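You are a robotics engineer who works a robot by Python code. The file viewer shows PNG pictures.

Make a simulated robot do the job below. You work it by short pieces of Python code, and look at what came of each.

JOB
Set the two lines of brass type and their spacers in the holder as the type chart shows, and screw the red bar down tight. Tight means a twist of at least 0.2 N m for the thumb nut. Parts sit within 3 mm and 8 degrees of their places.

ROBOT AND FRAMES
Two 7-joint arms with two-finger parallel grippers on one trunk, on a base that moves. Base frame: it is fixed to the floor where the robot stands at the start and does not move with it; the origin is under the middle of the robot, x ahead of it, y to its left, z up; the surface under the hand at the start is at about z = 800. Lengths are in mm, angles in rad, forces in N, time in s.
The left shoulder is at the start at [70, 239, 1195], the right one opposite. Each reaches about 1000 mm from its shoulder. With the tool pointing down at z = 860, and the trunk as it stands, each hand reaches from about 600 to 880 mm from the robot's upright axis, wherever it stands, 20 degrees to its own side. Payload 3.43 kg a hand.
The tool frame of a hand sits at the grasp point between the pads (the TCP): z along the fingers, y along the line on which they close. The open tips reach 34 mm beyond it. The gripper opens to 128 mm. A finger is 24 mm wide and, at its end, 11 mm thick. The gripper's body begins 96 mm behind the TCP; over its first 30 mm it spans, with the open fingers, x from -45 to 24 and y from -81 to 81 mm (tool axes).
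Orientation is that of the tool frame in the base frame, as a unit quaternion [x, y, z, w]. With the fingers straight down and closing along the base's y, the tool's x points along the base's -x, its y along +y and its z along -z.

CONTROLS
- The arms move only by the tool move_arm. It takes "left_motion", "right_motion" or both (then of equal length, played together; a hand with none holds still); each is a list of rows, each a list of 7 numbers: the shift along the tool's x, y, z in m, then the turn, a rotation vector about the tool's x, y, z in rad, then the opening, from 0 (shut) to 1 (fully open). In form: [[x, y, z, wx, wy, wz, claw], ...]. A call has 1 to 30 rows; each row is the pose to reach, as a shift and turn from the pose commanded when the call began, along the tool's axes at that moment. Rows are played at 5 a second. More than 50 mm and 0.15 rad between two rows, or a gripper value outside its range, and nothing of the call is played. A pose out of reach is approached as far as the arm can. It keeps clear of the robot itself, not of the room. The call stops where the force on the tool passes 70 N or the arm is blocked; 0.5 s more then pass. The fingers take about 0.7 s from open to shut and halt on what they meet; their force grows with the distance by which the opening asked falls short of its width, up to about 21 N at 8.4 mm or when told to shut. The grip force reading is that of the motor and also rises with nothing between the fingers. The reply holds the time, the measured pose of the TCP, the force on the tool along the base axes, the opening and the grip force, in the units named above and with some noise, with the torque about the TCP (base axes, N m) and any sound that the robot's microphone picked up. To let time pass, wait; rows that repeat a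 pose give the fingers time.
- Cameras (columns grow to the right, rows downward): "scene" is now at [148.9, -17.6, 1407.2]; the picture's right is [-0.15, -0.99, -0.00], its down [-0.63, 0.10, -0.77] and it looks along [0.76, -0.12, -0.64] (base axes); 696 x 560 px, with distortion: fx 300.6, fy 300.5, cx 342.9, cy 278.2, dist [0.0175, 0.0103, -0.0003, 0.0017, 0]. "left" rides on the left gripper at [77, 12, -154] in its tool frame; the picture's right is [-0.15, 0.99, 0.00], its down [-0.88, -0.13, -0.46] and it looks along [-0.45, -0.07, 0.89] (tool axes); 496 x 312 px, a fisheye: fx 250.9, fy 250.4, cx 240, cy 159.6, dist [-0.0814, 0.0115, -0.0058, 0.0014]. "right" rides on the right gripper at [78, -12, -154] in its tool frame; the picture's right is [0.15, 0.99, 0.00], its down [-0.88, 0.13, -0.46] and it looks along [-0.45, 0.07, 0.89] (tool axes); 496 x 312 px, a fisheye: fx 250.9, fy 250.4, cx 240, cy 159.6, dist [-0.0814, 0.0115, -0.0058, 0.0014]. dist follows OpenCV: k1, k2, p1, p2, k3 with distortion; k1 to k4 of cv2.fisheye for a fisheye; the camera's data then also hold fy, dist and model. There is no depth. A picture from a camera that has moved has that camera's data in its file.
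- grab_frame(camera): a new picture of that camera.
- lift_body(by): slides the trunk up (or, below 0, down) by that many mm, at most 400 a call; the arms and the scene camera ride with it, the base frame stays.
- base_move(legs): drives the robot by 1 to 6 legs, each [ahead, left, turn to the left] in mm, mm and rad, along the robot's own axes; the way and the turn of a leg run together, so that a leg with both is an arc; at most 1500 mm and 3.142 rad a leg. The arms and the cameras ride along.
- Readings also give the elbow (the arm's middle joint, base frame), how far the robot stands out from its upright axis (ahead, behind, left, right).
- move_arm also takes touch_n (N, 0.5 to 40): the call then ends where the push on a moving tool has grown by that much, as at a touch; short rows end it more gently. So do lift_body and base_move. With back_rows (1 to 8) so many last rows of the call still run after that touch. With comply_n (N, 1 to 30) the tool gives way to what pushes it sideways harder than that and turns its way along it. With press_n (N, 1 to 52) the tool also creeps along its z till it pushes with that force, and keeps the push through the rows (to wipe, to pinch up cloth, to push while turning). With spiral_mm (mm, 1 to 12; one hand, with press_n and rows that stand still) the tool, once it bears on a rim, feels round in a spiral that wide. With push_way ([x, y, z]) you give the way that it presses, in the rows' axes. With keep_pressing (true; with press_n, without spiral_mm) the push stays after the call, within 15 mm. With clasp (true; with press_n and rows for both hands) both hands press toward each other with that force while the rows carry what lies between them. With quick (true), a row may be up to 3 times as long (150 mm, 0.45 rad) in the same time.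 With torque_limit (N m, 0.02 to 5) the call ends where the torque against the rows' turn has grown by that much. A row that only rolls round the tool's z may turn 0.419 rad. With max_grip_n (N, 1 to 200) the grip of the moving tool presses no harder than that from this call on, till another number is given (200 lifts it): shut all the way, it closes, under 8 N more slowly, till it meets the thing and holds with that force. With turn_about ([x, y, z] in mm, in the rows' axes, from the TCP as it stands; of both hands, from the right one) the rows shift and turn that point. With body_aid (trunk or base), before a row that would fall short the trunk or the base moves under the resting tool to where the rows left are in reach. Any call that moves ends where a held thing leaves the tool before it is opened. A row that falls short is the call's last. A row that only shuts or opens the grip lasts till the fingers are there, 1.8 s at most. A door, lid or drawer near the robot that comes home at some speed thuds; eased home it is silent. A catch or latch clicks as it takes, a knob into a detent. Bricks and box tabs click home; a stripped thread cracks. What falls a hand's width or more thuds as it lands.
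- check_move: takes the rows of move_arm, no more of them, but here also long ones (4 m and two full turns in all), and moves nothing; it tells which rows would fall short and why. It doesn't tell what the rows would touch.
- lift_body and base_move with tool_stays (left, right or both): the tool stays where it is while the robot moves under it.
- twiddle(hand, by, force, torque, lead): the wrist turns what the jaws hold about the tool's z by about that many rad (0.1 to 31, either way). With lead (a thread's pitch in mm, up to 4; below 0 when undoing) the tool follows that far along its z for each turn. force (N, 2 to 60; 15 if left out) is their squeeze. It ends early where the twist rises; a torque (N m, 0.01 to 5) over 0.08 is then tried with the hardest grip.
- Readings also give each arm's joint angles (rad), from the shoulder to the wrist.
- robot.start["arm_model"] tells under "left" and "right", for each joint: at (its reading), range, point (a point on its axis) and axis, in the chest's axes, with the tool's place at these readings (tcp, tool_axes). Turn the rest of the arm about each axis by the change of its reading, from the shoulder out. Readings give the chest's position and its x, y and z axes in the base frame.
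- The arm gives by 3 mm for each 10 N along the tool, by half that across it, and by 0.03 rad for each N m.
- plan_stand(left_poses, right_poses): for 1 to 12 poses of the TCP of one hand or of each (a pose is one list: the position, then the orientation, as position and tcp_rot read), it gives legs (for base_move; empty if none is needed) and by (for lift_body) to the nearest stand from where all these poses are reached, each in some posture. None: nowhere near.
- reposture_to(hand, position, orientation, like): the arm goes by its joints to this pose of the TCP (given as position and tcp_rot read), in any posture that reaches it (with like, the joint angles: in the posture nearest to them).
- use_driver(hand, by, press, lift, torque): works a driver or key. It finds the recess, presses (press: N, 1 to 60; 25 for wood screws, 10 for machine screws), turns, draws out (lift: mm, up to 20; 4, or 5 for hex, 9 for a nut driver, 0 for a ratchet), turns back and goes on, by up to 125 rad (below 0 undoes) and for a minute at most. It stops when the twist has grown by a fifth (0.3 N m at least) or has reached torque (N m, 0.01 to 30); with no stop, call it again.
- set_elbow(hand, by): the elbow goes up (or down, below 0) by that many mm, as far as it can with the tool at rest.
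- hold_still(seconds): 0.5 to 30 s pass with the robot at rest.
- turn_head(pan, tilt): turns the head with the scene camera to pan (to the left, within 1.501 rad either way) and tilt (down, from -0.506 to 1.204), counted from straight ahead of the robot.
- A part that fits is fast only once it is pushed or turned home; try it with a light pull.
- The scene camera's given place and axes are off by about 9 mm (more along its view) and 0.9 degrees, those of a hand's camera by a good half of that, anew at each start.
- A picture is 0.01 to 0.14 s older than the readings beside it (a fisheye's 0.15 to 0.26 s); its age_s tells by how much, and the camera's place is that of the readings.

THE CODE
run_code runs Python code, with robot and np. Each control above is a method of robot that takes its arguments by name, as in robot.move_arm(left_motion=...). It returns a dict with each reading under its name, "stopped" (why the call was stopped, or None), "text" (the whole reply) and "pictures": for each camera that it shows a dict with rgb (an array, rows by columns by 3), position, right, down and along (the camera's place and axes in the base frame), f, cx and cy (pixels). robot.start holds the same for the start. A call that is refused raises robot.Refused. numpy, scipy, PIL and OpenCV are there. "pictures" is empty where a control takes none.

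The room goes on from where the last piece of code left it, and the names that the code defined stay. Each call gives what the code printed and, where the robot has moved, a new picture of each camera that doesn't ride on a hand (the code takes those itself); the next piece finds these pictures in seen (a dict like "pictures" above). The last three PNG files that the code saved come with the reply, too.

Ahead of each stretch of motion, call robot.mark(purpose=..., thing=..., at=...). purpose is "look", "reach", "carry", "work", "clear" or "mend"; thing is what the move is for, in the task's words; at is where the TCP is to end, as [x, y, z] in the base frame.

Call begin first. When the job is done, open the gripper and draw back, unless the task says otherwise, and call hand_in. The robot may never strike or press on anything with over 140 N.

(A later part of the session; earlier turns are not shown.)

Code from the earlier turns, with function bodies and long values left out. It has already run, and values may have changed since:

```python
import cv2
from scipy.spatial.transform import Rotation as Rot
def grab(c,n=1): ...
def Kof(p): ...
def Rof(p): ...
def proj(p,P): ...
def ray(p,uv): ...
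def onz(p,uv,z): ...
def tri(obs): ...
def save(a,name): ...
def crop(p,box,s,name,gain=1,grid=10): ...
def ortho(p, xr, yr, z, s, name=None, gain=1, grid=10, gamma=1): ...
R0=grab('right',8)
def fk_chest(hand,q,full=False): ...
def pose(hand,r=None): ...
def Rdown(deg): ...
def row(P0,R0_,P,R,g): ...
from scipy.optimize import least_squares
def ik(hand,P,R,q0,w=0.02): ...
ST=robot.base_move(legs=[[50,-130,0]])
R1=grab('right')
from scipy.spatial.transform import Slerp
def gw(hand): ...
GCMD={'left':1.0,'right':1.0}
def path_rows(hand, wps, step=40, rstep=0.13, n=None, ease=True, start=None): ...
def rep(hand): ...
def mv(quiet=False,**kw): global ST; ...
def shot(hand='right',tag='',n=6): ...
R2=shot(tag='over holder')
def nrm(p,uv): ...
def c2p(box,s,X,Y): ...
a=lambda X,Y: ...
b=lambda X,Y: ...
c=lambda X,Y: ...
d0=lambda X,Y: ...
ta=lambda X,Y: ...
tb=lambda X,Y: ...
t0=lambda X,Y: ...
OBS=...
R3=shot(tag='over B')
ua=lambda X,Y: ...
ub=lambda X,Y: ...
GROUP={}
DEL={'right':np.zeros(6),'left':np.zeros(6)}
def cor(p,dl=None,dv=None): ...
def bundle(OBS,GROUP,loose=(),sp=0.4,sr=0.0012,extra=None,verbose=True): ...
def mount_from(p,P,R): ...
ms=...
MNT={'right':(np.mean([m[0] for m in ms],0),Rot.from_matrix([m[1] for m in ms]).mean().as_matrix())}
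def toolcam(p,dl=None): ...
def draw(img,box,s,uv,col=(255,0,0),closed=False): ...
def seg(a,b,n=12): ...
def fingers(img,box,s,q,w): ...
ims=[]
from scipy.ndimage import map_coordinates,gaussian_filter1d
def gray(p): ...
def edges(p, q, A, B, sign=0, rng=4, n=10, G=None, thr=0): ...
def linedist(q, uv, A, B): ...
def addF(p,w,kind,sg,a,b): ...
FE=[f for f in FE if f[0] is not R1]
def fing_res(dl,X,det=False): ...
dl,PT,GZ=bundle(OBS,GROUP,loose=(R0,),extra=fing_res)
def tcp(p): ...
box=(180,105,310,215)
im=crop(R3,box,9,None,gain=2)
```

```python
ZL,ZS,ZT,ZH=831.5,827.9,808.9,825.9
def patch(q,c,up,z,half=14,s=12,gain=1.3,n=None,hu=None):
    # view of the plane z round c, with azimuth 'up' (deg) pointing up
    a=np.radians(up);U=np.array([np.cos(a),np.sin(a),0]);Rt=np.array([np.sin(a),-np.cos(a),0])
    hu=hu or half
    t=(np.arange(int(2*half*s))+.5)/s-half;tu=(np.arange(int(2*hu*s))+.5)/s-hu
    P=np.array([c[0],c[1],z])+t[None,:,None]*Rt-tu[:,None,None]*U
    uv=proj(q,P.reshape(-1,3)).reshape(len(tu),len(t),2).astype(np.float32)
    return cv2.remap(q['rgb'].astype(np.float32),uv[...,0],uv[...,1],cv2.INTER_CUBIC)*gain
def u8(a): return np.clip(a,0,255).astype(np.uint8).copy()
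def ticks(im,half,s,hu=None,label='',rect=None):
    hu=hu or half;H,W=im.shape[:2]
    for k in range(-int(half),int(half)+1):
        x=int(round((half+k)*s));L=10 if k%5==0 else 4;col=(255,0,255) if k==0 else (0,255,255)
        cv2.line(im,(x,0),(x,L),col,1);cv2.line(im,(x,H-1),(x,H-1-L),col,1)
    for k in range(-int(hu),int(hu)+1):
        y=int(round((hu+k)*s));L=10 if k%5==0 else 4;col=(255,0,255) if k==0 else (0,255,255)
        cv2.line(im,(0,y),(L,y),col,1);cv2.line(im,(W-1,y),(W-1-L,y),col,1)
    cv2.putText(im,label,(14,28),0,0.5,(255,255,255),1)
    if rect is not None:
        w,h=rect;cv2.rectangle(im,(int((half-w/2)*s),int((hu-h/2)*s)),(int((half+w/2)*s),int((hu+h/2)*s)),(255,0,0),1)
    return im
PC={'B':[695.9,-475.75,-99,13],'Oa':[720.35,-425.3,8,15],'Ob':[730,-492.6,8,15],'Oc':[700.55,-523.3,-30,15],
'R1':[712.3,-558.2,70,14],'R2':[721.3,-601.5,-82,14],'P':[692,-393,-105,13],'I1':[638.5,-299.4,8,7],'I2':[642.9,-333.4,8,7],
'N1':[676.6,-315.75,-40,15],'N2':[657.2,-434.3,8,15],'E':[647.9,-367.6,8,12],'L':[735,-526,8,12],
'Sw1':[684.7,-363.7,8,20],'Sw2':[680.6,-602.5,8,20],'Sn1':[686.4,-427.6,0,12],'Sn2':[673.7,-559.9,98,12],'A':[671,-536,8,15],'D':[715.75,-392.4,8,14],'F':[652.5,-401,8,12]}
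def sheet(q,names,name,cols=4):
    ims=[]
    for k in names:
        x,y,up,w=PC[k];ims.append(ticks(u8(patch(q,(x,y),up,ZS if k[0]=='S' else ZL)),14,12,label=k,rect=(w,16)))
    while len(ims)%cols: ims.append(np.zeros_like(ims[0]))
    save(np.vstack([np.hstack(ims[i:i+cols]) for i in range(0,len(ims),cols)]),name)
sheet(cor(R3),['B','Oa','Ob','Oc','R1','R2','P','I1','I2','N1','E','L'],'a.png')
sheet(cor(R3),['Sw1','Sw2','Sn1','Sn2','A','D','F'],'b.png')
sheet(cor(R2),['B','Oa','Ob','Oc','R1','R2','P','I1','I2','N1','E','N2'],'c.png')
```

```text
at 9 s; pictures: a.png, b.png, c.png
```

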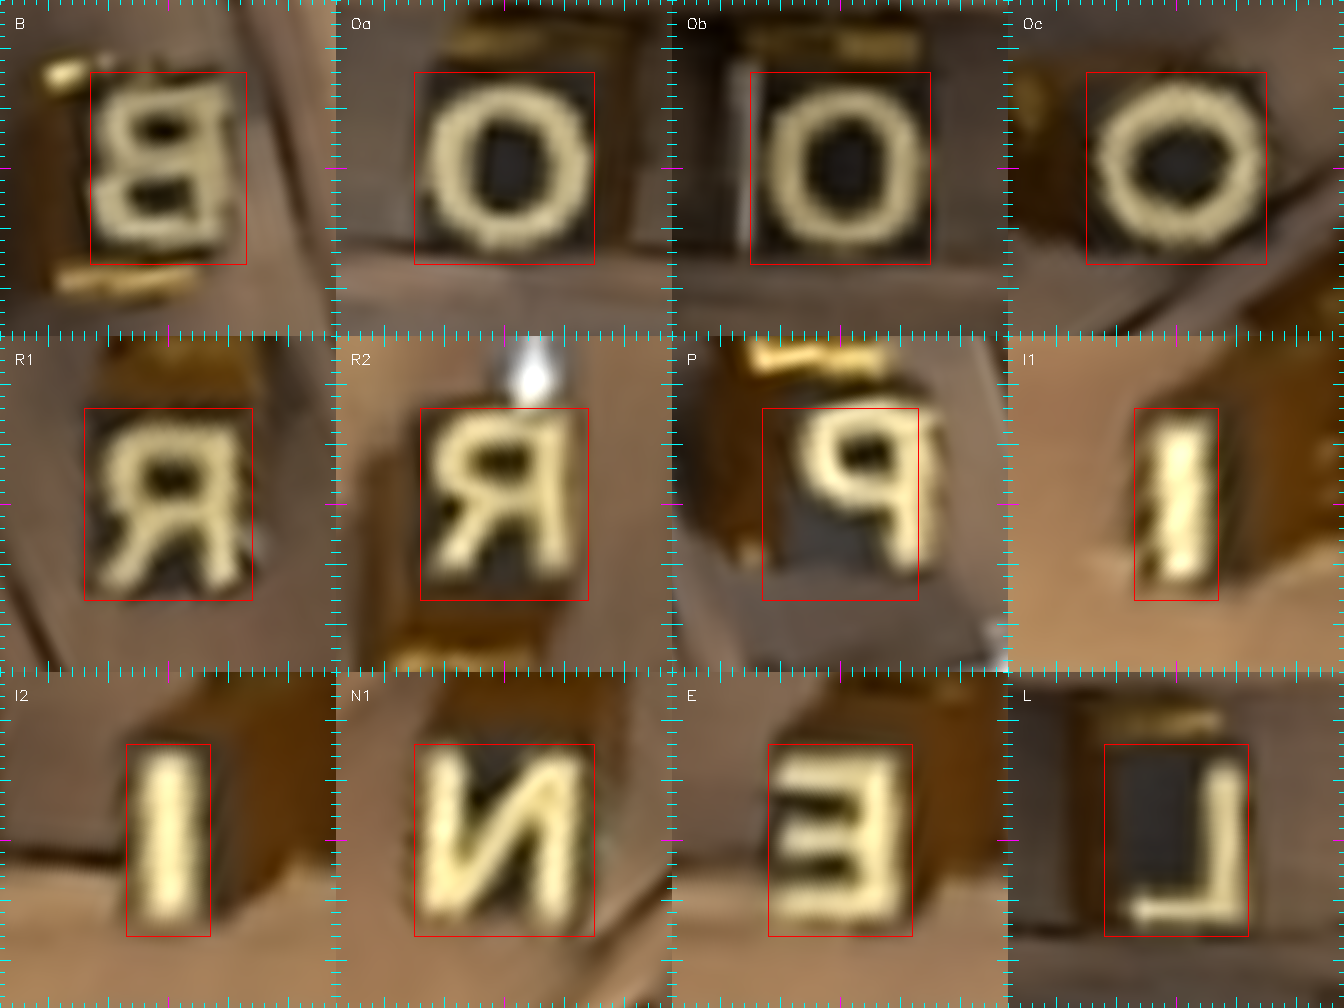

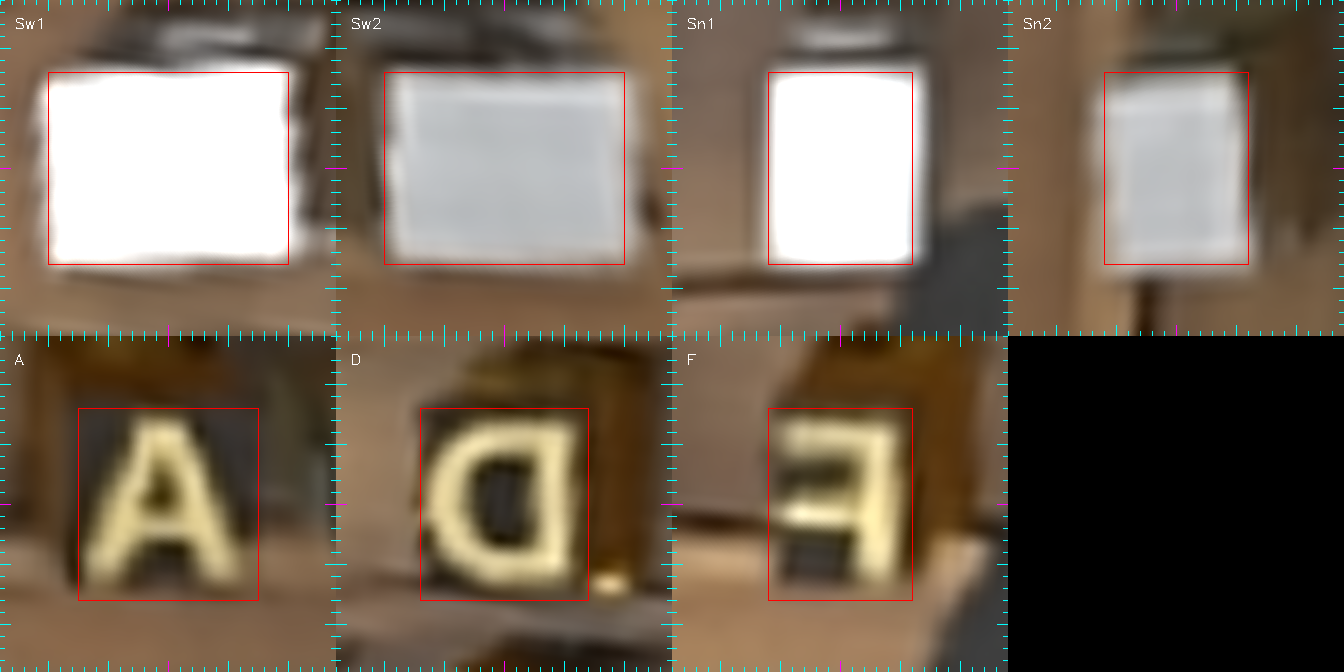

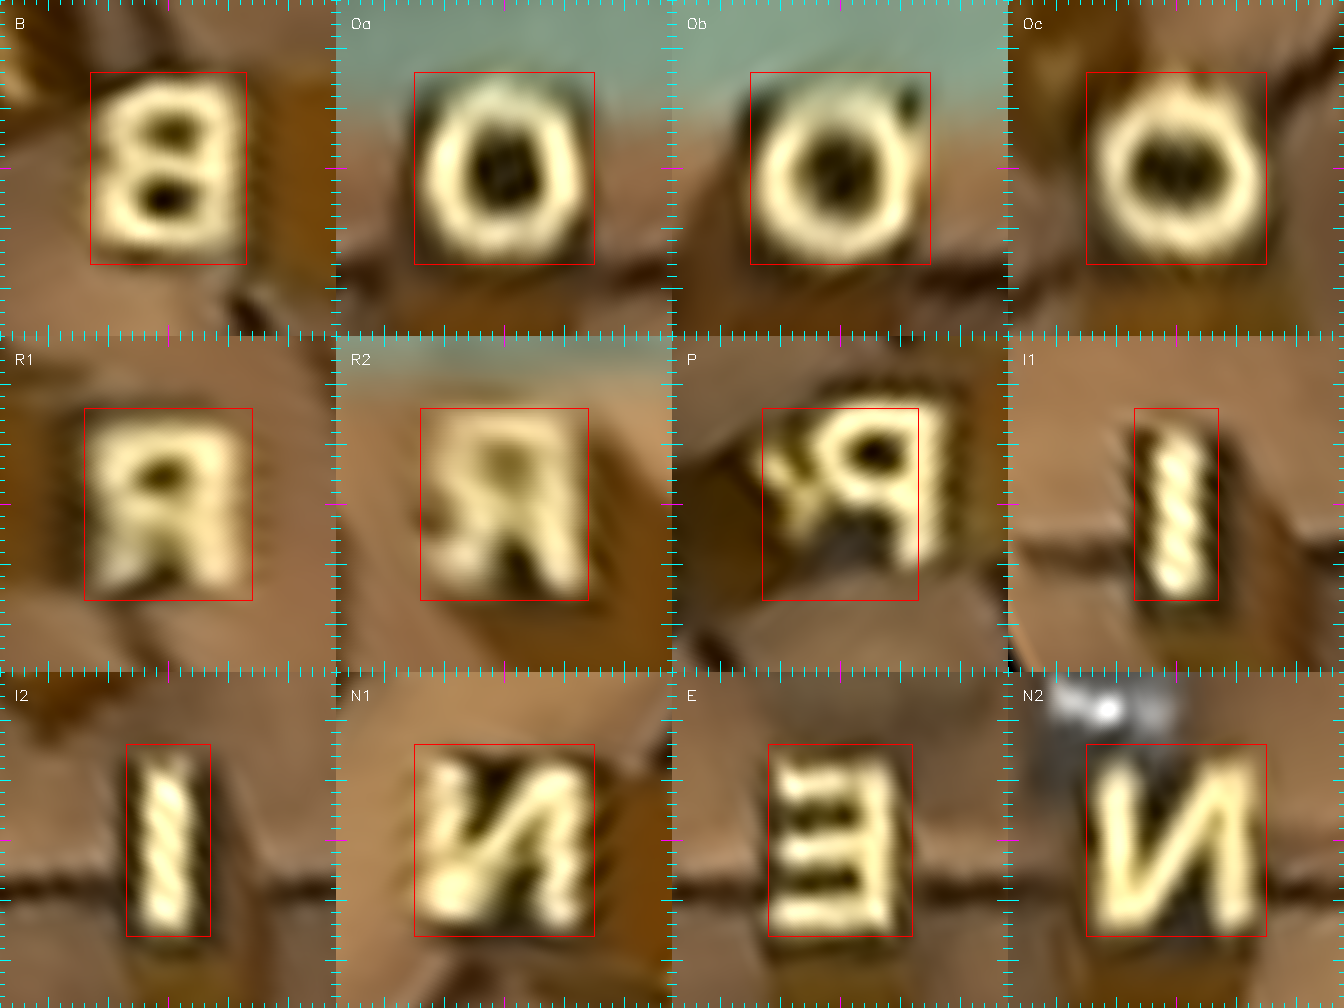

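```python
from scipy.ndimage import gaussian_filter
def glyph(ch):
    S=0.1;im=np.zeros((300,300),np.uint8)
    wd={'I':(188,573),'L':(188,1249),'E':(188,1249),'F':(188,1227),'N':(188,1526),'O':(102,1638),'P':(188,1417),'R':(188,1536),'B':(188,1417)}[ch];cx=sum(wd)/2
    T=lambda x,y:(int(round((149.5-(x-cx)*S)*16)),int(round((149.5-(y-746.5)*S)*16)))
    def poly(pts,v=255): cv2.fillPoly(im,[np.array([T(*p) for p in pts],np.int32)],v,cv2.LINE_AA,4)
    def rect(x0,y0,x1,y1,v=255): poly([(x0,y0),(x1,y0),(x1,y1),(x0,y1)],v)
    def ell(x,y,a,b,v=255,t0=0,t1=360,e=2.25):
        t=np.radians(np.linspace(t0,t1,60));poly(list(zip(x+a*np.sign(np.cos(t))*np.abs(np.cos(t))**(2/e),y+b*np.sign(np.sin(t))*np.abs(np.sin(t))**(2/e))),v)
    def bowl(x0,x1,y0,y1,v=255):
        b=(y1-y0)/2;a=min(b*1.2,x1-x0);rect(x0,y0,x1-a,y1,v);ell(x1-a,(y0+y1)/2,a,b,v,-90,90)
    if ch in 'ILEFPRB': rect(188,0,573,1493)
    if ch in 'LE': rect(188,0,1249,291)
    if ch in 'EF': rect(188,1202,1227,1493);rect(188,633,1188,924)
    if ch=='N': rect(188,0,553,1493);rect(1161,0,1526,1493);poly([(188,1493),(618,1493),(1526,0),(1096,0)])
    if ch=='O': ell(870,746,768,775);ell(870,746,370,495,0)
    if ch=='P': bowl(188,1417,532,1493);bowl(573,1024,811,1214,0)
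    if ch=='R': bowl(188,1370,620,1493);rect(188,565,800,700);poly([(800,600),(1150,720),(1536,0),(1126,0)]);bowl(573,985,831,1214,0)
    if ch=='B': bowl(188,1360,740,1493);bowl(188,1417,0,830);bowl(573,975,915,1231,0);bowl(573,1030,262,653,0)
    return im.astype(np.float32)/255,(wd[1]-wd[0])
GL={c:glyph(c) for c in 'ILEFNOPRB'}
GH=13.0;GSX={}
def tmpl(ch,r,u,sx,gh,sig):
    k=149.3/gh;key=(ch,round(sig*k))
    if key not in tmpl.c: tmpl.c[key]=gaussian_filter(GL[ch][0],key[1])
    return map_coordinates(tmpl.c[key],[149.5-u*k,149.5+r*k/sx],order=1)
tmpl.c={}
def fitg(q,ch,c,up,z,w,free=False,search=2.5,mask=None,zup=1):
    # fits a letter's face on the plane z; c its middle, up the azimuth of its top
    G=q['rgb']@np.array([.4,.6,0],np.float32)
    sx0=GSX.get(ch,1.0)
    uv0=proj(q,[[c[0],c[1],z]])[0];rad=26
    uu,vv=np.meshgrid(np.arange(int(uv0[0])-rad,int(uv0[0])+rad),np.arange(int(uv0[1])-rad,int(uv0[1])+rad))
    ok=(uu>=0)&(uu<496)&(vv>=0)&(vv<312);uv=np.c_[uu[ok],vv[ok]]
    if mask is not None: uv=uv[mask(uv)]
    P=onz(q,uv,z)[:,:2];I=G[uv[:,1],uv[:,0]]
    sig=0.62*np.linalg.norm(np.array([c[0],c[1],z])-q['position'])/251
    def loc(x,P):
        a=np.radians(x[2]);d=P-x[:2];return zup*(d@[np.sin(a),-np.cos(a)]),d@[np.cos(a),np.sin(a)]
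    def sel(x):
        r,u=loc(x,P);return (np.abs(r)<w/2-.3)&(np.abs(u)<7.6)
    def res(x,m):
        r,u=loc(x,P[m]);T=tmpl(ch,r,u,x[3] if free else sx0,x[4] if free else GH,sig)
        A=np.c_[T,np.ones_like(T)];k=np.linalg.lstsq(A,I[m],rcond=None)[0]
        return (A@k-I[m])/max(I[m].std(),1) if k[0]>0 else (I[m].mean()-I[m])/max(I[m].std(),1)
    best=None
    g=np.arange(-search,search+.01,1.0 if search>1 else .5)
    for dx in g:
        for dy in g:
            x=np.r_[c[0]+dx,c[1]+dy,up,sx0,GH];m=sel(x)
            if m.sum()<20: continue
            e=np.mean(res(x,m)**2)
            if best is None or e<best[0]: best=(e,x)
    x=best[1]
    for it in range(3):
        m=sel(x)
        f=lambda y:np.r_[res(x+y*[1,1,5,.1,1],m),y[3:]*.3,y[2]*.05]
        s=least_squares(f,np.zeros(5),diff_step=None,loss='soft_l1',f_scale=.4,jac=lambda y:np.array([(f(y+d)-f(y-d))/.1 for d in np.eye(5)*.05]).T)
        x=x+s.x*[1,1,5,.1,1]
    return x,float(np.sqrt(np.mean(res(x,m)**2)))
PC['Oc'][2]=60;PC['P'][:2]=[690.3,-393.5]
for nm,v in [('R3',R3),('R2',R2)]:
  for k in ['B','Oa','Ob','Oc','R1','R2','P','I1','I2','N1','N2','E','L','F']:
    if nm=='R3' and k=='N2': continue
    x,e=fitg(cor(v),k[0],PC[k][:2],PC[k][2],ZL,PC[k][3],free=True)
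    print(nm,k,x,'glyph width %.2f'%(GL[k[0]][1]*x[3]*x[4]/1493),round(e,2))
```

```text
R3 B [ 696.53 -476.06  -97.78    1.08   13.26] glyph width 11.84 0.34
R3 Oa [ 720.58 -425.65   12.31    1.03   12.69] glyph width 13.49 0.21
R3 Ob [ 730.08 -493.13    6.6     1.02   12.65] glyph width 13.28 0.25
R3 Oc [ 700.65 -523.85   67.64    0.99   12.98] glyph width 13.19 0.23
R3 R1 [ 711.79 -558.44   73.49    1.05   13.42] glyph width 12.71 0.36
R3 R2 [ 722.19 -602.46  -77.25    1.04   13.49] glyph width 12.70 0.45
R3 P [ 689.34 -394.14 -106.01    1.01   13.29] glyph width 11.04 0.25
R3 I1 [ 638.65 -299.75    8.43    1.08   12.76] glyph width 3.54 0.18
R3 I2 [ 643.07 -333.4     8.41    1.1    13.52] glyph width 3.84 0.16
R3 N1 [ 677.05 -315.57  -43.71    1.03   14.12] glyph width 13.07 0.36
R3 E [ 647.86 -367.34    7.73    1.07   13.54] glyph width 10.29 0.32
R3 L [ 734.63 -527.29    8.52    0.98   12.98] glyph width 9.05 0.26
R3 F [ 651.87 -401.18    8.51    0.9    15.02] glyph width 9.41 0.45
R2 B [ 696.15 -475.86 -100.51    1.08   13.66] glyph width 12.14 0.36
R2 Oa [ 720.17 -425.35    8.02    0.95   13.22] glyph width 12.93 0.34
R2 Ob [ 729.51 -492.68   16.31    1.01   13.03] glyph width 13.52 0.36
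R2 Oc [ 700.1  -523.48   69.37    1.07   12.61] glyph width 13.92 0.32
R2 R1 [ 711.31 -558.04   70.99    1.07   13.55] glyph width 13.10 0.42
R2 R2 [ 721.99 -601.78  -77.      0.97   15.22] glyph width 13.34 0.46
R2 P [ 688.79 -394.   -106.19    0.97   13.28] glyph width 10.65 0.39
R2 I1 [ 637.61 -299.67    7.85    0.98   13.33] glyph width 3.38 0.2
R2 I2 [ 642.27 -333.39    7.8     0.96   13.7 ] glyph width 3.38 0.22
R2 N1 [ 676.59 -315.47  -42.75    1.09   13.87] glyph width 13.54 0.38
R2 N2 [ 656.65 -434.4     8.25    1.06   13.83] glyph width 13.12 0.36
R2 E [ 647.04 -367.11    8.22    1.06   13.48] glyph width 10.15 0.43
R2 L [ 734.67 -526.71    3.99    0.94   14.81] glyph width 9.86 0.34
R2 F [ 651.02 -401.01   10.08    0.91   15.42] glyph width 9.79 0.39
at 9 s; pictures: none, as the robot has not moved
```

```python
GH=13.3;GSX.update(B=1.06,O=.98,R=1.05,P=1.0,I=1.05,N=1.08,E=1.06,L=.98)
WD=dict(B=13.4,O=15.4,R=14.2,P=13.0,I=7.2,N=14.6,E=12.2,L=11.5)
PC.update(B=[696.4,-476.0,-99,13.4],Oa=[720.5,-425.6,8.3,15.4],Ob=[729.9,-493.0,8.3,15.4],Oc=[700.5,-523.7,67,15.4],R1=[711.7,-558.3,72.5,14.2],R2=[722.1,-602.2,-77,14.2],
 P=[689.2,-394.1,-106,13],I1=[638.3,-299.7,8.2,7.2],I2=[642.8,-333.4,8.2,7.2],N1=[676.9,-315.5,-43.2,14.6],N2=[657.0,-434.5,8.2,14.6],E=[647.6,-367.3,8.2,12.2],L=[734.6,-527.1,8.2,11.5],F=[651.6,-401.1,8.3,12])
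PC['Sn2'][2]=101
MNT['left']=(np.array([77.5,11.8,-153.7]),np.diag([1,-1,1])@MNT['right'][1]@np.diag([-1,1,1]))
def here(hand='right'):
    p=dict(robot.grab_frame(camera=hand)['pictures'][hand]);p['hand']=hand;return tcp(p)
def yawof(R): return np.degrees(np.arctan2(R[1,0],R[0,0]))
def rep(hand):
    P,R=here(hand)
    print(hand,'t',ST['clock'],'P',P,'yaw %.2f'%yawof(R),'z',np.round(R[:2,2],4).tolist(),'F',ST[hand+'_wrist_force'],'T',ST[hand+'_torque'],'w',ST[hand+'_grip_width'],'gf',ST[hand+'_finger_force'],'stopped:',ST['stopped'])
    ex=[l for l in ST['text'].split('\n') if not l.startswith(('clock','left_','right_','trunk travel','robot x','stands out','chest ','head pan','left joints','right joints'))]
    if ex: print('  ',ex)
def go(wps,hand='right',hold=0,step=40,n=None,rstep=0.13,**kw):
    rows=path_rows(hand,wps,start=here(hand),step=step,n=n,rstep=rstep);rows+= [rows[-1]]*hold
    if 'touch_n' not in kw:
        c=robot.check_move(**{hand+'_motion':rows})['text']
        if 'every row is in reach' not in c: raise RuntimeError(c)
    return mv(**{hand+'_motion':rows},**kw)
def dirv(deg): a=np.radians(deg);return np.array([np.cos(a),np.sin(a),0.])
PROT=0.8
def pickpose(k,side=-1,tip=13.5):
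    x,y,up,w=PC[k];xo=side*(12+PROT-w/2)
    return np.array([x,y,ZT+tip+34])-xo*dirv(up+90),Rdown(up+90)
def clearance(P,R,w,skip):
    # least gap between the fingers' footprint and the other pieces' heads
    out=[]
    for k,(x,y,up,wd) in PC.items():
        if k in skip: continue
        t=np.linspace(-1,1,15);E=np.r_[np.c_[t,t*0+1],np.c_[t,t*0-1],np.c_[t*0+1,t],np.c_[t*0-1,t]]
        Q=np.array([x,y,0])+E[:,:1]*wd/2*dirv(up-90)+E[:,1:]*8*dirv(up)
        L=(Q-[P[0],P[1],0])@R;dx=np.abs(L[:,0])-12;dy=np.abs(L[:,1])-(w/2+11)
        dd=np.where((dx>0)&(dy>0),np.hypot(dx,dy),np.maximum(dx,dy));out.append((round(float(dd.min()),1),k))
    return sorted(out)[:2]
for k in PC:
    P,R=pickpose(k);print(k,P,clearance(P,R,24,[k]))
P,R=pickpose('B')
robot.mark(purpose='reach',thing='brass type B',at=P.tolist())
go([(P+[0,0,18],R,24/128)],step=20)
p=shot(tag='hover B');q=cor(p)
print(fitg(q,'B',PC['B'][:2],PC['B'][2],ZL,13.4))
crop(p,(170,60,330,190),7,'a.png',gain=1.5)
```

```text
B [ 702.42 -476.95  856.4 ] [(7.7, 'Ob'), (13.8, 'Oc')]
Oa [ 719.76 -420.55  856.4 ] [(2.2, 'Sn1'), (8.7, 'P')]
Ob [ 729.16 -487.95  856.4 ] [(2.0, 'B'), (13.9, 'Oc')]
Oc [ 695.81 -521.71  856.4 ] [(-2.4, 'A'), (8.0, 'Ob')]
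R1 [ 706.26 -556.59  856.4 ] [(-2.1, 'Oc'), (5.2, 'L')]
R2 [ 727.65 -600.92  856.4 ] [(11.6, 'R1'), (25.4, 'Sw2')]
P [ 695.26 -395.84  856.4 ] [(-3.4, 'D'), (-1.8, 'Sw1')]
I1 [ 636.99 -290.59  856.4 ] [(14.4, 'N1'), (27.6, 'I2')]
I2 [ 641.49 -324.29  856.4 ] [(2.6, 'N1'), (9.2, 'I1')]
N1 [ 680.67 -311.49  856.4 ] [(9.3, 'I1'), (16.8, 'Sw1')]
N2 [ 656.22 -429.06  856.4 ] [(-1.7, 'Sn1'), (10.3, 'F')]
E [ 646.64 -360.67  856.4 ] [(6.2, 'Sw1'), (11.9, 'I2')]
L [ 733.59 -520.12  856.4 ] [(-0.5, 'Oc'), (7.7, 'Ob')]
Sw1 [ 684.31 -360.93  856.4 ] [(6.2, 'E'), (11.6, 'P')]
Sw2 [ 680.21 -599.73  856.4 ] [(10.4, 'R2'), (20.0, 'Sn2')]
Sn1 [ 686.4 -420.8  856.4] [(-1.2, 'N2'), (2.1, 'Oa')]
Sn2 [ 667.02 -561.2   856.4 ] [(-6.3, 'A'), (9.7, 'Sw2')]
A [ 670.26 -530.75  856.4 ] [(-2.8, 'Oc'), (9.0, 'Sn2')]
D [ 714.94 -386.66  856.4 ] [(-5.7, 'P'), (4.9, 'Sw1')]
F [ 650.62 -394.37  856.4 ] [(6.0, 'P'), (7.9, 'Sw1')]
right t 10.5 P [ 701.43 -476.49  875.24] yaw -8.40 z [0.0034, 0.0017] F [0.7, -0.5, -0.9] T [-0.01, 0.0, -0.01] w 24.5 gf 0.0 stopped: None
(array([ 698.43, -475.19,  -96.24,    1.06,   13.3 ]), 0.4976227879524231)
at 10 s; pictures: scene, a.png
```

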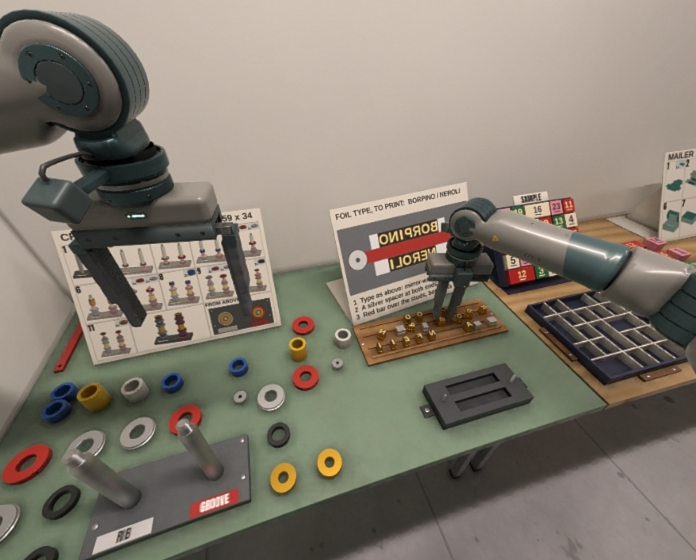

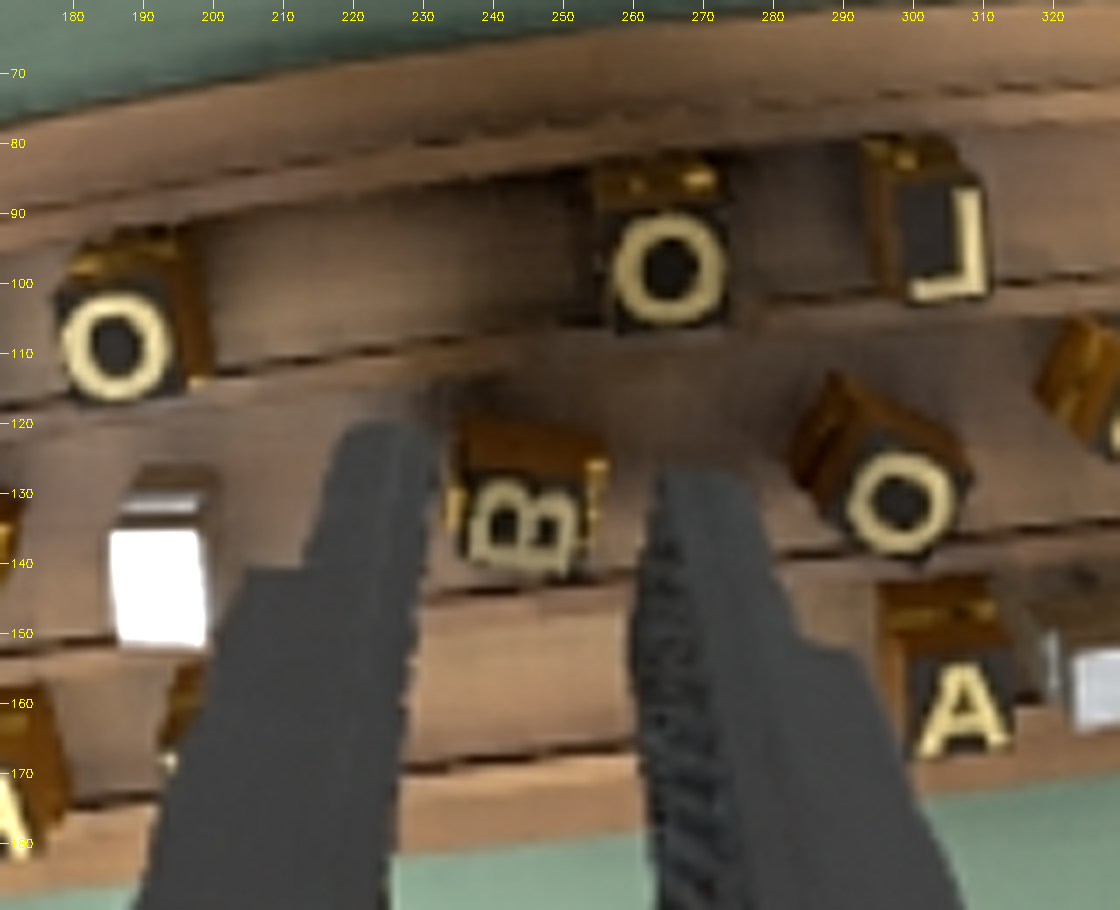

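```python
R4=p
for k in ['B','Oa','Ob','Oc','R1','R2','P','I1','I2','N1','E','L','F']:
    x,e=fitg(cor(R4),k[0],PC[k][:2],PC[k][2],ZL,PC[k][3]);x3,e3=fitg(cor(R3),k[0],PC[k][:2],PC[k][2],ZL,PC[k][3])
    print(k,x[:3],round(e,2),x3[:3],round(e3,2),x[:3]-x3[:3])
print(ST['right_position'],ST['right_tcp_rot'],tcp(R4)[0],ST['robot x, y, heading'],ST['chest position'])
sheet(cor(R4),['B','Oa','Ob','Oc','R1','R2','P','I1','I2','N1','E','L'],'a.png')
```

```text
B [ 698.43 -475.19  -96.24] 0.5 [ 696.48 -476.05  -97.5 ] 0.38 [1.95 0.86 1.25]
Oa [ 722.1  -426.33    8.67] 0.4 [ 720.55 -425.65   12.82] 0.27 [ 1.55 -0.68 -4.15]
Ob [ 731.15 -491.8   -10.  ] 0.46 [ 730.03 -493.12    6.92] 0.3 [  1.12   1.32 -16.92]
Oc [ 702.53 -521.54   57.56] 0.45 [ 700.63 -523.85   67.12] 0.27 [ 1.9   2.31 -9.56]
R1 [ 713.28 -555.22   72.1 ] 0.41 [ 711.8  -558.42   73.61] 0.37 [ 1.48  3.21 -1.52]
R2 [ 723.25 -597.73  -79.62] 0.37 [ 722.18 -602.48  -77.26] 0.45 [ 1.07  4.75 -2.36]
P [ 691.81 -395.61 -107.05] 0.28 [ 689.33 -394.13 -105.84] 0.25 [ 2.48 -1.48 -1.2 ]
I1 [ 630.89 -297.42   99.71] 0.48 [ 638.69 -299.75    8.33] 0.2 [-7.79  2.33 91.38]
I2 [ 647.22 -336.47    7.58] 0.16 [ 643.07 -333.4     8.34] 0.17 [ 4.15 -3.06 -0.77]
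N1 [ 680.03 -319.21  -43.4 ] 0.46 [ 677.08 -315.61  -42.73] 0.39 [ 2.95 -3.59 -0.67]
E [ 646.4  -370.03    7.78] 0.8 [ 647.88 -367.4     8.12] 0.33 [-1.48 -2.63 -0.33]
L [ 735.57 -524.89    7.01] 0.32 [ 734.68 -527.2     8.14] 0.24 [ 0.89  2.3  -1.13]
F [ 655.74 -402.28   10.18] 0.5 [ 652.34 -401.16    9.17] 0.51 [ 3.39 -1.12  1.  ]
[701.6, -475.3, 875.4] [0.997, -0.074, 0.001, -0.002] [ 701.43 -476.49  875.24] [50.7, -132.4, -0.004] [55.7, -131.5, 1192.1]
at 10 s; pictures: a.png
```

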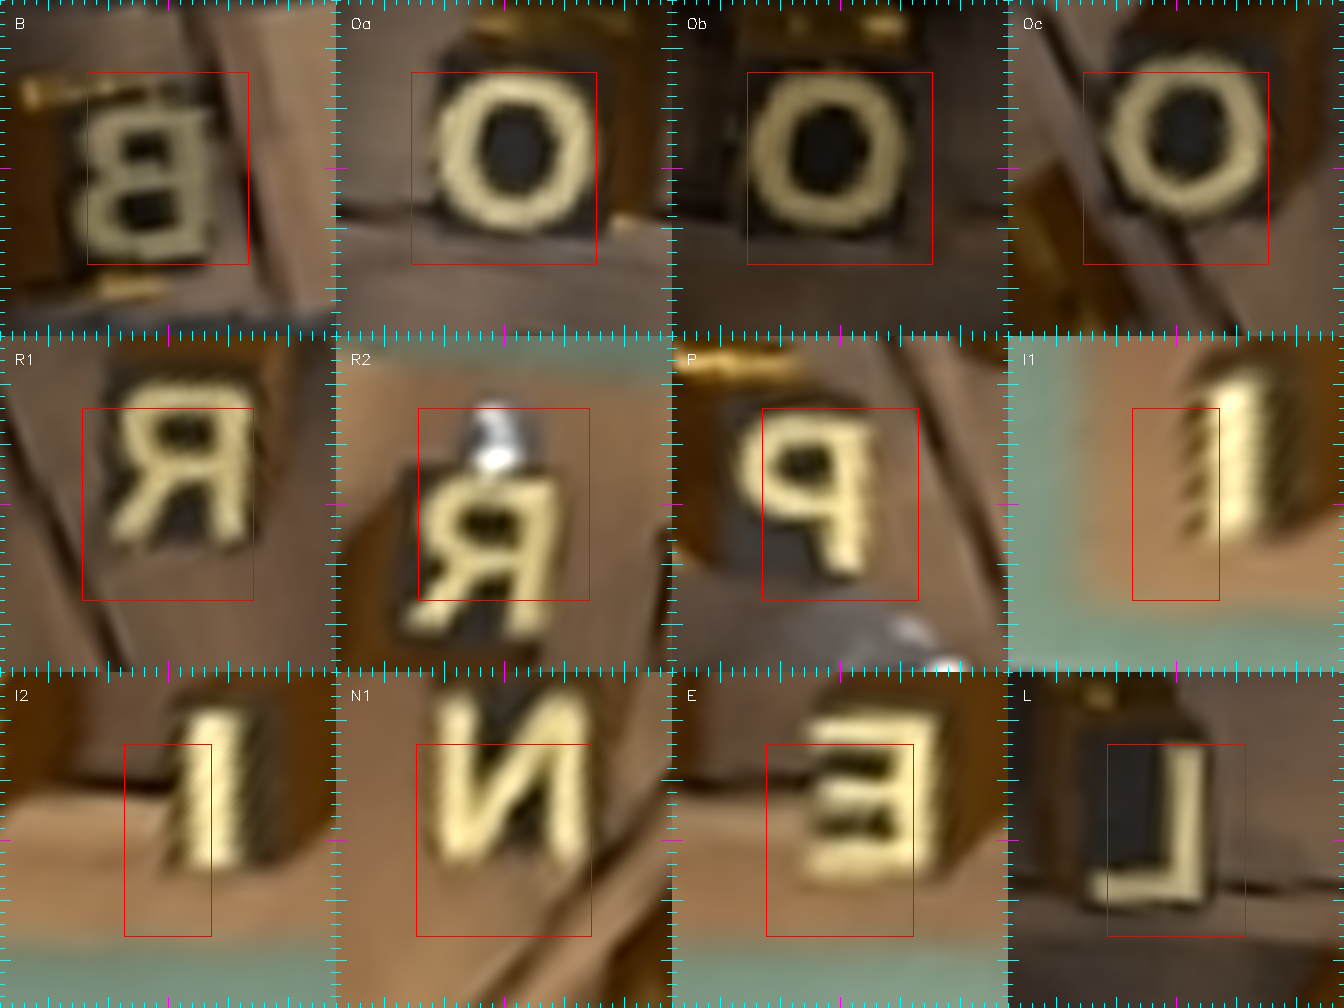

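```python
def cmpv(v):
    print(v['position'],v['age_s'],np.round(v['along'],4).tolist())
    for k in ['B','Oa','R2','I2','N1','L']:
        x,e=fitg(cor(v),k[0],PC[k][:2],PC[k][2],ZL,PC[k][3],search=4);print('  ',k,x[:2]-PC[k][:2],round(e,2))
cmpv(R4)
v=shot();cmpv(v)
ST=robot.hold_still(seconds=0.5);rep('right');print(ST['right_position'])
v2=shot();cmpv(v2)
```

```text
[ 779.3 -476.4 1029.2] 0.231 [-0.4533, 0.0018, -0.8914]
   B [2.04 0.81] 0.49
   Oa [ 1.6  -0.74] 0.4
   R2 [1.15 4.47] 0.37
   I2 [ 4.42 -3.07] 0.16
   N1 [ 3.15 -3.73] 0.45
   L [0.97 2.2 ] 0.33
[ 779.3 -476.4 1029.2] 0.231 [-0.4533, 0.0018, -0.8914]
   B [2.04 0.81] 0.49
   Oa [ 1.6  -0.73] 0.4
   R2 [1.15 4.47] 0.37
   I2 [ 4.42 -3.06] 0.17
   N1 [ 3.15 -3.73] 0.45
   L [0.97 2.2 ] 0.33
right t 11.0 P [ 701.27 -476.6   875.41] yaw -8.38 z [0.005, 0.0011] F [0.7, -0.7, -0.8] T [-0.01, -0.01, 0.03] w 24.5 gf 0.1 stopped: None
[701.5, -475.4, 875.6]
[ 778.9 -476.4 1029.5] 0.243 [-0.4518, 0.0012, -0.8921]
   B [-0.67  0.57] 0.38
   Oa [-0.86  0.47] 0.32
   R2 [-0.29  0.83] 0.52
   I2 [-0.7   0.03] 0.2
   N1 [-1.08 -0.03] 0.47
   L [-0.6   0.83] 0.33
at 11 s; pictures: scene
```

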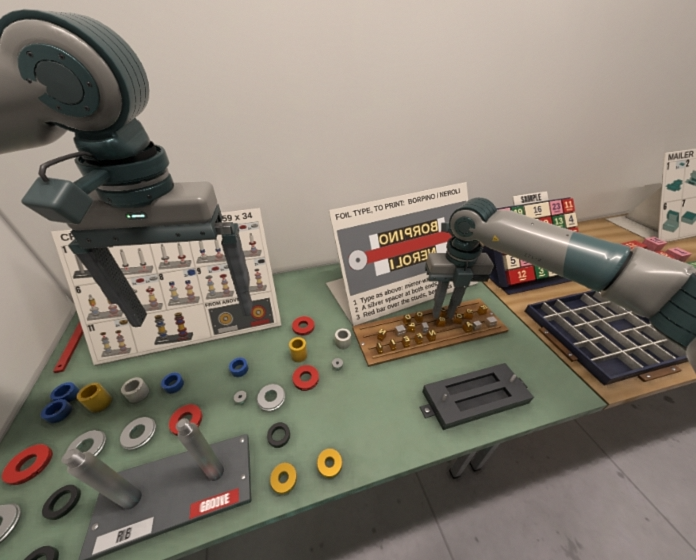

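```python
def look(hand='right',tag=''):
    global ST
    ST=robot.hold_still(seconds=0.5);return shot(hand,tag,n=5)
R4=v2;R4['tag']='hover B settled'
x,e=fitg(cor(R4),'B',PC['B'][:2],PC['B'][2],ZL,13.4);print(x,e)
PC['B'][:3]=[x[0],x[1],-98.6]
P,R=pickpose('B');print(P)
go([(P,R,24/128)],step=10,touch_n=6)
if not ST['stopped']:
    mv(right_motion=[[0,0,0,0,0,0,10.5/128]])
    p=look(tag='B gripped');rep('right');R5=p
    crop(p,(200,100,300,190),11,'a.png',gain=1.7)
```

```text
[ 695.73 -475.43  -97.18    1.06   13.3 ] 0.37570464611053467
[ 701.76 -476.34  856.4 ]
right t 12.2 P [ 702.25 -476.53  856.33] yaw -8.87 z [0.0022, 0.0025] F [0.9, -0.2, -1.0] T [-0.01, 0.01, 0.01] w 24.5 gf 0.1 stopped: None
right t 12.9 P [ 701.7  -476.25  856.9 ] yaw -8.94 z [0.0025, 0.0024] F [0.1, 0.2, -0.3] T [-0.01, 0.01, -0.02] w 15.6 gf 12.5 stopped: None
right t 13.4 P [ 701.68 -476.35  856.91] yaw -8.94 z [0.0024, 0.0024] F [-0.2, 0.6, 1.2] T [-0.01, 0.01, 0.03] w 15.5 gf 12.7 stopped: None
at 13 s; pictures: scene, a.png
```

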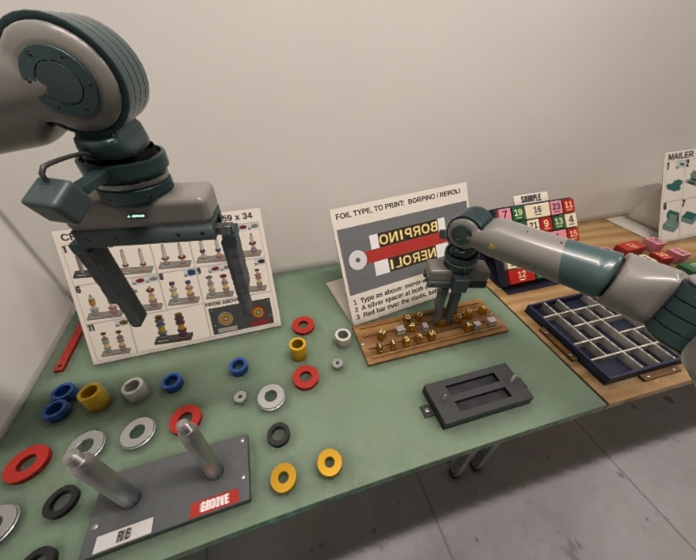

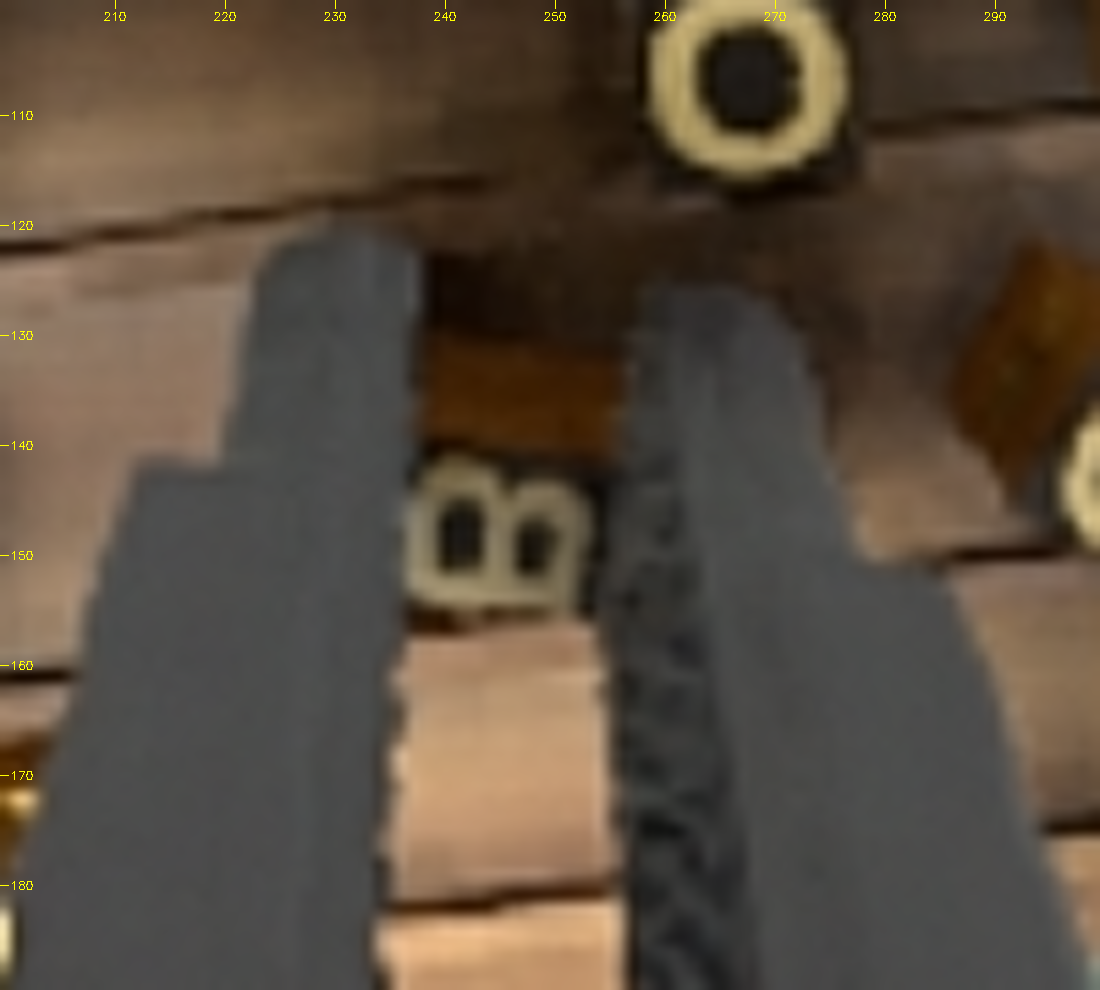

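```python
HC=np.array([502.8,-472.9,0.]);HY=8.25;SU=17.3;SL=59.0;SW=10.7
def H2W(u,v,z): return HC+u*dirv(HY)+v*dirv(HY+90)+[0,0,z]
def W2H(P): d=np.array([P[0],P[1],0])-HC;return np.array([d@dirv(HY),d@dirv(HY+90)])
def inhand(p,ch,xo,zt,w):
    # letter's face in tool axes; zt its depth along the tool's z
    P,R=tcp(p);c=P+R@[xo,0,zt]
    x,e=fitg(cor(p),ch,c[:2],yawof(R)-90,c[2],w,search=2)
    l=R.T@(np.r_[x[:2],c[2]]-P);return l,(x[2]-(yawof(R)-90)+180)%360-180,e
P5,Rr=tcp(R5);HELD=dict(k='B',zt=P5[2]-ZL,zb=P5[2]-ZT,w=13.4)
l,a_,e=inhand(R5,'B',-6.1,HELD['zt'],13.4);print(l,a_,e);HELD['x']=l[0]
def placepose(line,v,zbot,du=0):
    R=Rdown(HY+90);u=SU if line==1 else -SU
    return H2W(u+du,v-HELD['x'],zbot+HELD['zb']),R
Pp,Rp=placepose(1,-SL+16+6.7,ZH+4);print(Pp)
robot.mark(purpose='carry',thing='brass type B',at=(Pp-[0,0,14]).tolist())
def carry(Pp,Rp,zc=912):
    P,R=here();g=GCMD['right']
    d=Pp-P;d[2]=0;L=np.linalg.norm(d);d/=L
    sl=Slerp([0,1],Rot.from_matrix([R,Rp]))
    A=np.r_[P[:2],P[2]+32];B=np.r_[Pp[:2],Pp[2]+22]
    M1=np.r_[(P+d*35)[:2],zc];M2=np.r_[(Pp-d*35)[:2],zc+3]
    return go([(A,R,g),(M1,sl(.12).as_matrix(),g),(M2,sl(.9).as_matrix(),g),(B,Rp,g),(Pp,Rp,g)],step=30)
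carry(Pp,Rp)
p=look(tag='B over slot');R6=p;rep('right')
print(inhand(p,'B',HELD['x'],HELD['zt'],13.4))
crop(p,(160,0,340,230),5.5,'a.png',gain=1.9)
```

```text
[-7.61 -0.19 25.41] -1.271879668953602 0.5725250244140625
[ 524.04 -498.81  877.91]
right t 17.4 P [ 525.05 -498.12  876.78] yaw 98.24 z [-0.008, 0.0019] F [-0.1, 0.2, 0.1] T [0.01, 0.03, -0.02] w 15.5 gf 12.4 stopped: None
right t 17.9 P [ 524.82 -498.34  876.99] yaw 98.20 z [-0.0078, 0.0018] F [0.2, -0.4, -1.0] T [0.03, 0.01, -0.01] w 15.5 gf 12.4 stopped: None
(array([-7.31, -0.14, 25.41]), np.float64(0.395625390968803), 0.5140234231948853)
at 18 s; pictures: scene, a.png
```

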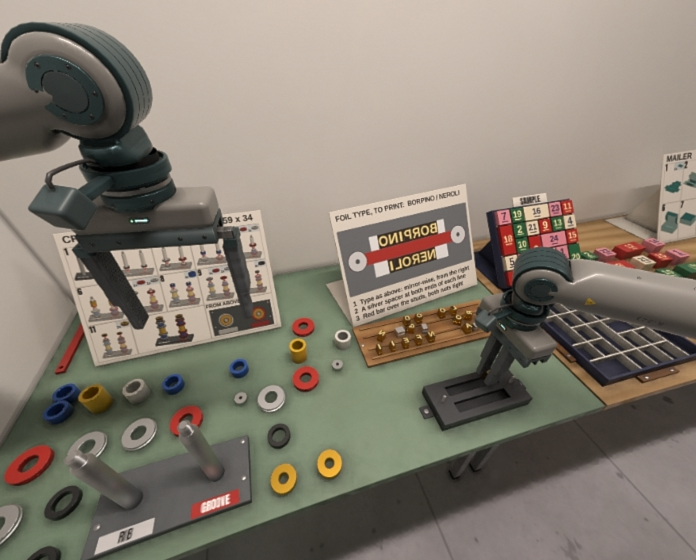

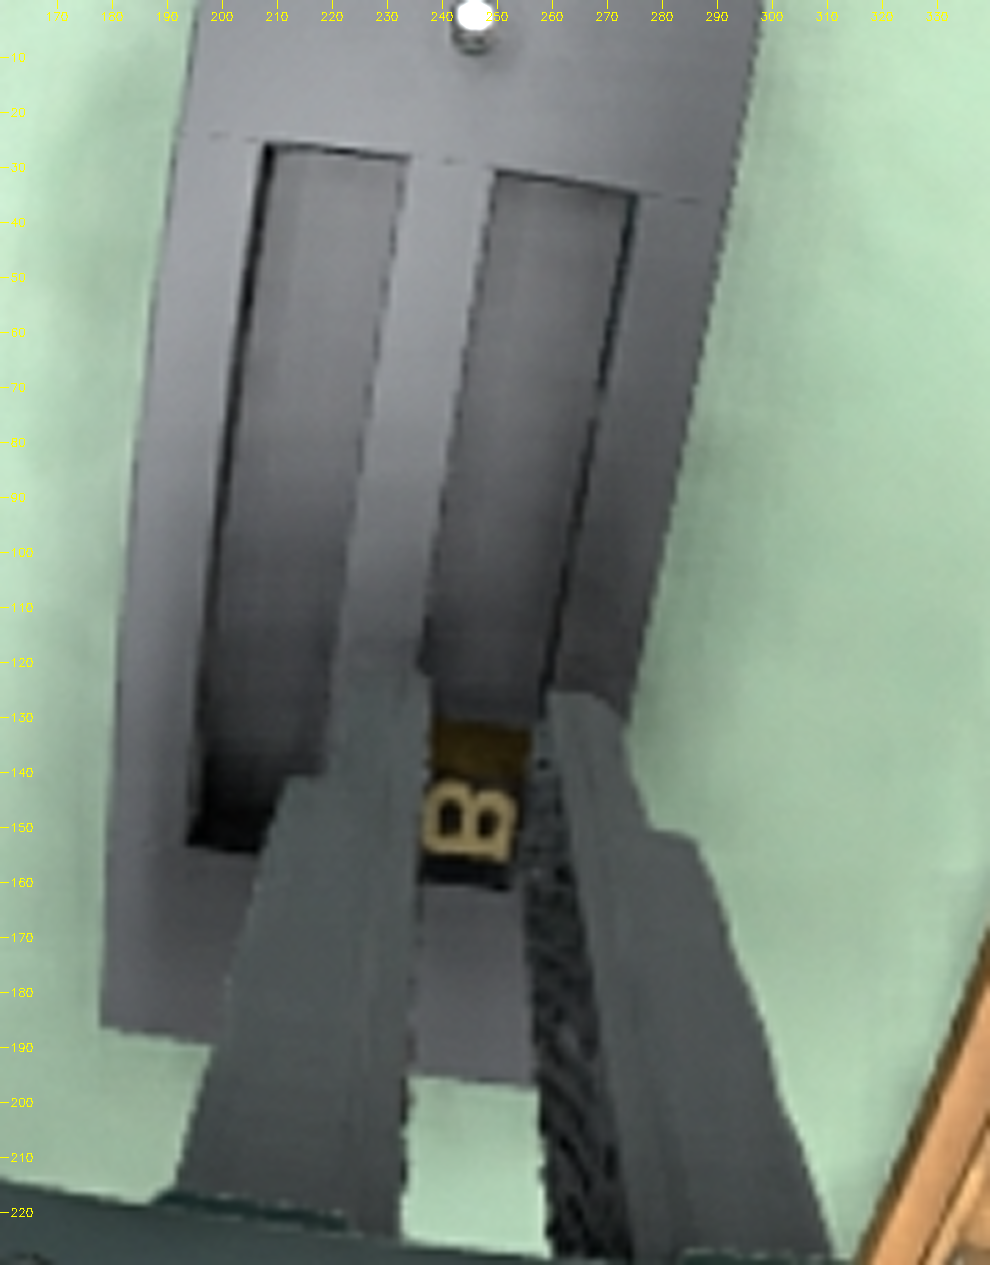

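```python
e6=lambda X,Y:c2p((160,0),5.5,X,Y)
for k,xy in dict(s2NL=(264,143),s2FL=(411,156),s1NL=(494,169),s1FL=(639,194),s2NR=(186,845),hNR=(100,1026),studL=(474,13)).items(): OBS[k].append((R6,e6(*xy)))
def addletters(v,names,maxe=0.5,maxd=2.5):
    n=0
    for k in names:
        uv=proj(cor(v),[[*PC[k][:2],ZL]])[0]
        if not(15<uv[0]<480 and 12<uv[1]<225): continue
        try: x,e=fitg(cor(v),k[0],PC[k][:2],PC[k][2],ZL,PC[k][3],search=2)
        except Exception as ex: continue
        if e<maxe and np.hypot(*(x[:2]-PC[k][:2]))<maxd and (k[0]=='O' or abs(x[2]-PC[k][2])<6):
            OBS[k]=[o for o in OBS.get(k,[]) if o[0] is not v]+[(v,proj(cor(v),[[x[0],x[1],ZL]])[0])];GROUP[k]='letter';n+=1
    return n
LET=['Oa','Ob','Oc','R1','R2','P','I1','I2','N1','N2','E','L','F']
for v in (R2,R3,R4): print(addletters(v,LET+['B']))
for v in (R5,R6): print(addletters(v,LET))
OBS={k:o for k,o in OBS.items() if len(o)>1};GROUP={k:g for k,g in GROUP.items() if k in OBS}
dl,PT,GZ=bundle(OBS,GROUP,loose=(R0,R1,R2,R3),extra=fing_res);fing_res(dl,None,True)
for k,v in PT.items(): print(k,v)
```

```text
13
12
12
10
11
mount [-2.62  1.63  0.14] [-0.42 -0.47 -0.54] sd [0.37 0.55 0.65] [0.11 0.1  0.14]
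view over holder [ 1.77 -0.52 -0.89] [-0.05 -0.   -0.02] rms 0.13 33
view None [ 0.02 -1.03  0.06] [-0.   -0.03 -0.02] rms 0.29 24
view None [ 0.55 -1.09 -0.86] [-0.04 -0.02 -0.01] rms 0.20 25
view B over slot [-0.16  0.15  0.19] [ 0.01  0.02 -0.  ] rms 0.15 18
view over B [-0.92  0.61 -0.7 ] [0.03 0.02 0.11] rms 0.13 23
view hover B settled [-0.05  0.04  0.19] [ 0.    0.01 -0.04] rms 0.06 12
view B gripped [ 0.13 -0.07 -0.23] [-0.01 -0.02  0.01] rms 0.04 10
{'holder': np.float64(825.05), 'letter': np.float64(832.65), 'scr': np.float64(808.56), 'spacer': np.float64(828.54), 'stud': np.float64(847.31), 'tray': np.float64(809.58)} [1.08 0.77 0.95 0.85 1.28 0.95]
hw,dy 11.865393269131348 0.47130146071418216 [ 0.41  0.28  0.14  1.03 -0.64 -0.88  0.32  0.04  1.1  -1.39 -0.34  1.18]
hNL [ 448.22 -381.31  825.06]
hFL [ 531.35 -369.21  825.05]
hNR [ 476.8  -576.99  825.06]
hFR [ 558.64 -565.35  825.06]
s2NL [ 467.31 -419.07  825.05]
s2FL [ 488.93 -415.72  825.04]
s1NL [ 501.47 -414.19  825.06]
s1FL [ 522.87 -411.04  825.06]
s2NR [ 484.69 -535.6   825.06]
s2FR [ 505.36 -532.51  825.06]
s1NR [ 519.1  -530.78  825.05]
s1FR [ 540.27 -528.13  825.06]
studL [ 492.42 -394.42  847.32]
studR [ 514.91 -552.14  847.31]
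N2 [ 657.02 -434.21  832.65]
E [ 647.38 -367.57  832.65]
Oa [ 720.03 -425.17  832.65]
Ob [ 729.84 -492.11  832.66]
Oc [ 700.7  -522.83  832.65]
Sw1 [ 684.31 -363.89  828.54]
Sn2 [ 674.14 -559.48  828.54]
B [ 696.33 -475.37  832.66]
I1 [ 637.69 -300.52  832.65]
I2 [ 642.49 -333.88  832.64]
N1 [ 676.23 -316.11  832.66]
D [ 715.3  -392.4   832.65]
R1 [ 712.01 -557.14  832.65]
R2 [ 722.32 -600.85  832.63]
scrL [ 664.89 -267.32  808.56]
scrR [ 716.62 -626.42  808.55]
tFL [ 722.6  -251.64  809.59]
tNR [ 659.17 -641.75  809.58]
tNL [ 606.26 -268.08  809.57]
tFR [ 776.91 -625.14  809.58]
Sw2 [ 681.19 -602.    828.56]
Sn1 [ 686.18 -427.54  828.53]
P [ 688.83 -394.06  832.66]
L [ 734.57 -526.04  832.66]
F [ 651.96 -401.12  832.65]
at 18 s; pictures: none, as the robot has not moved
```

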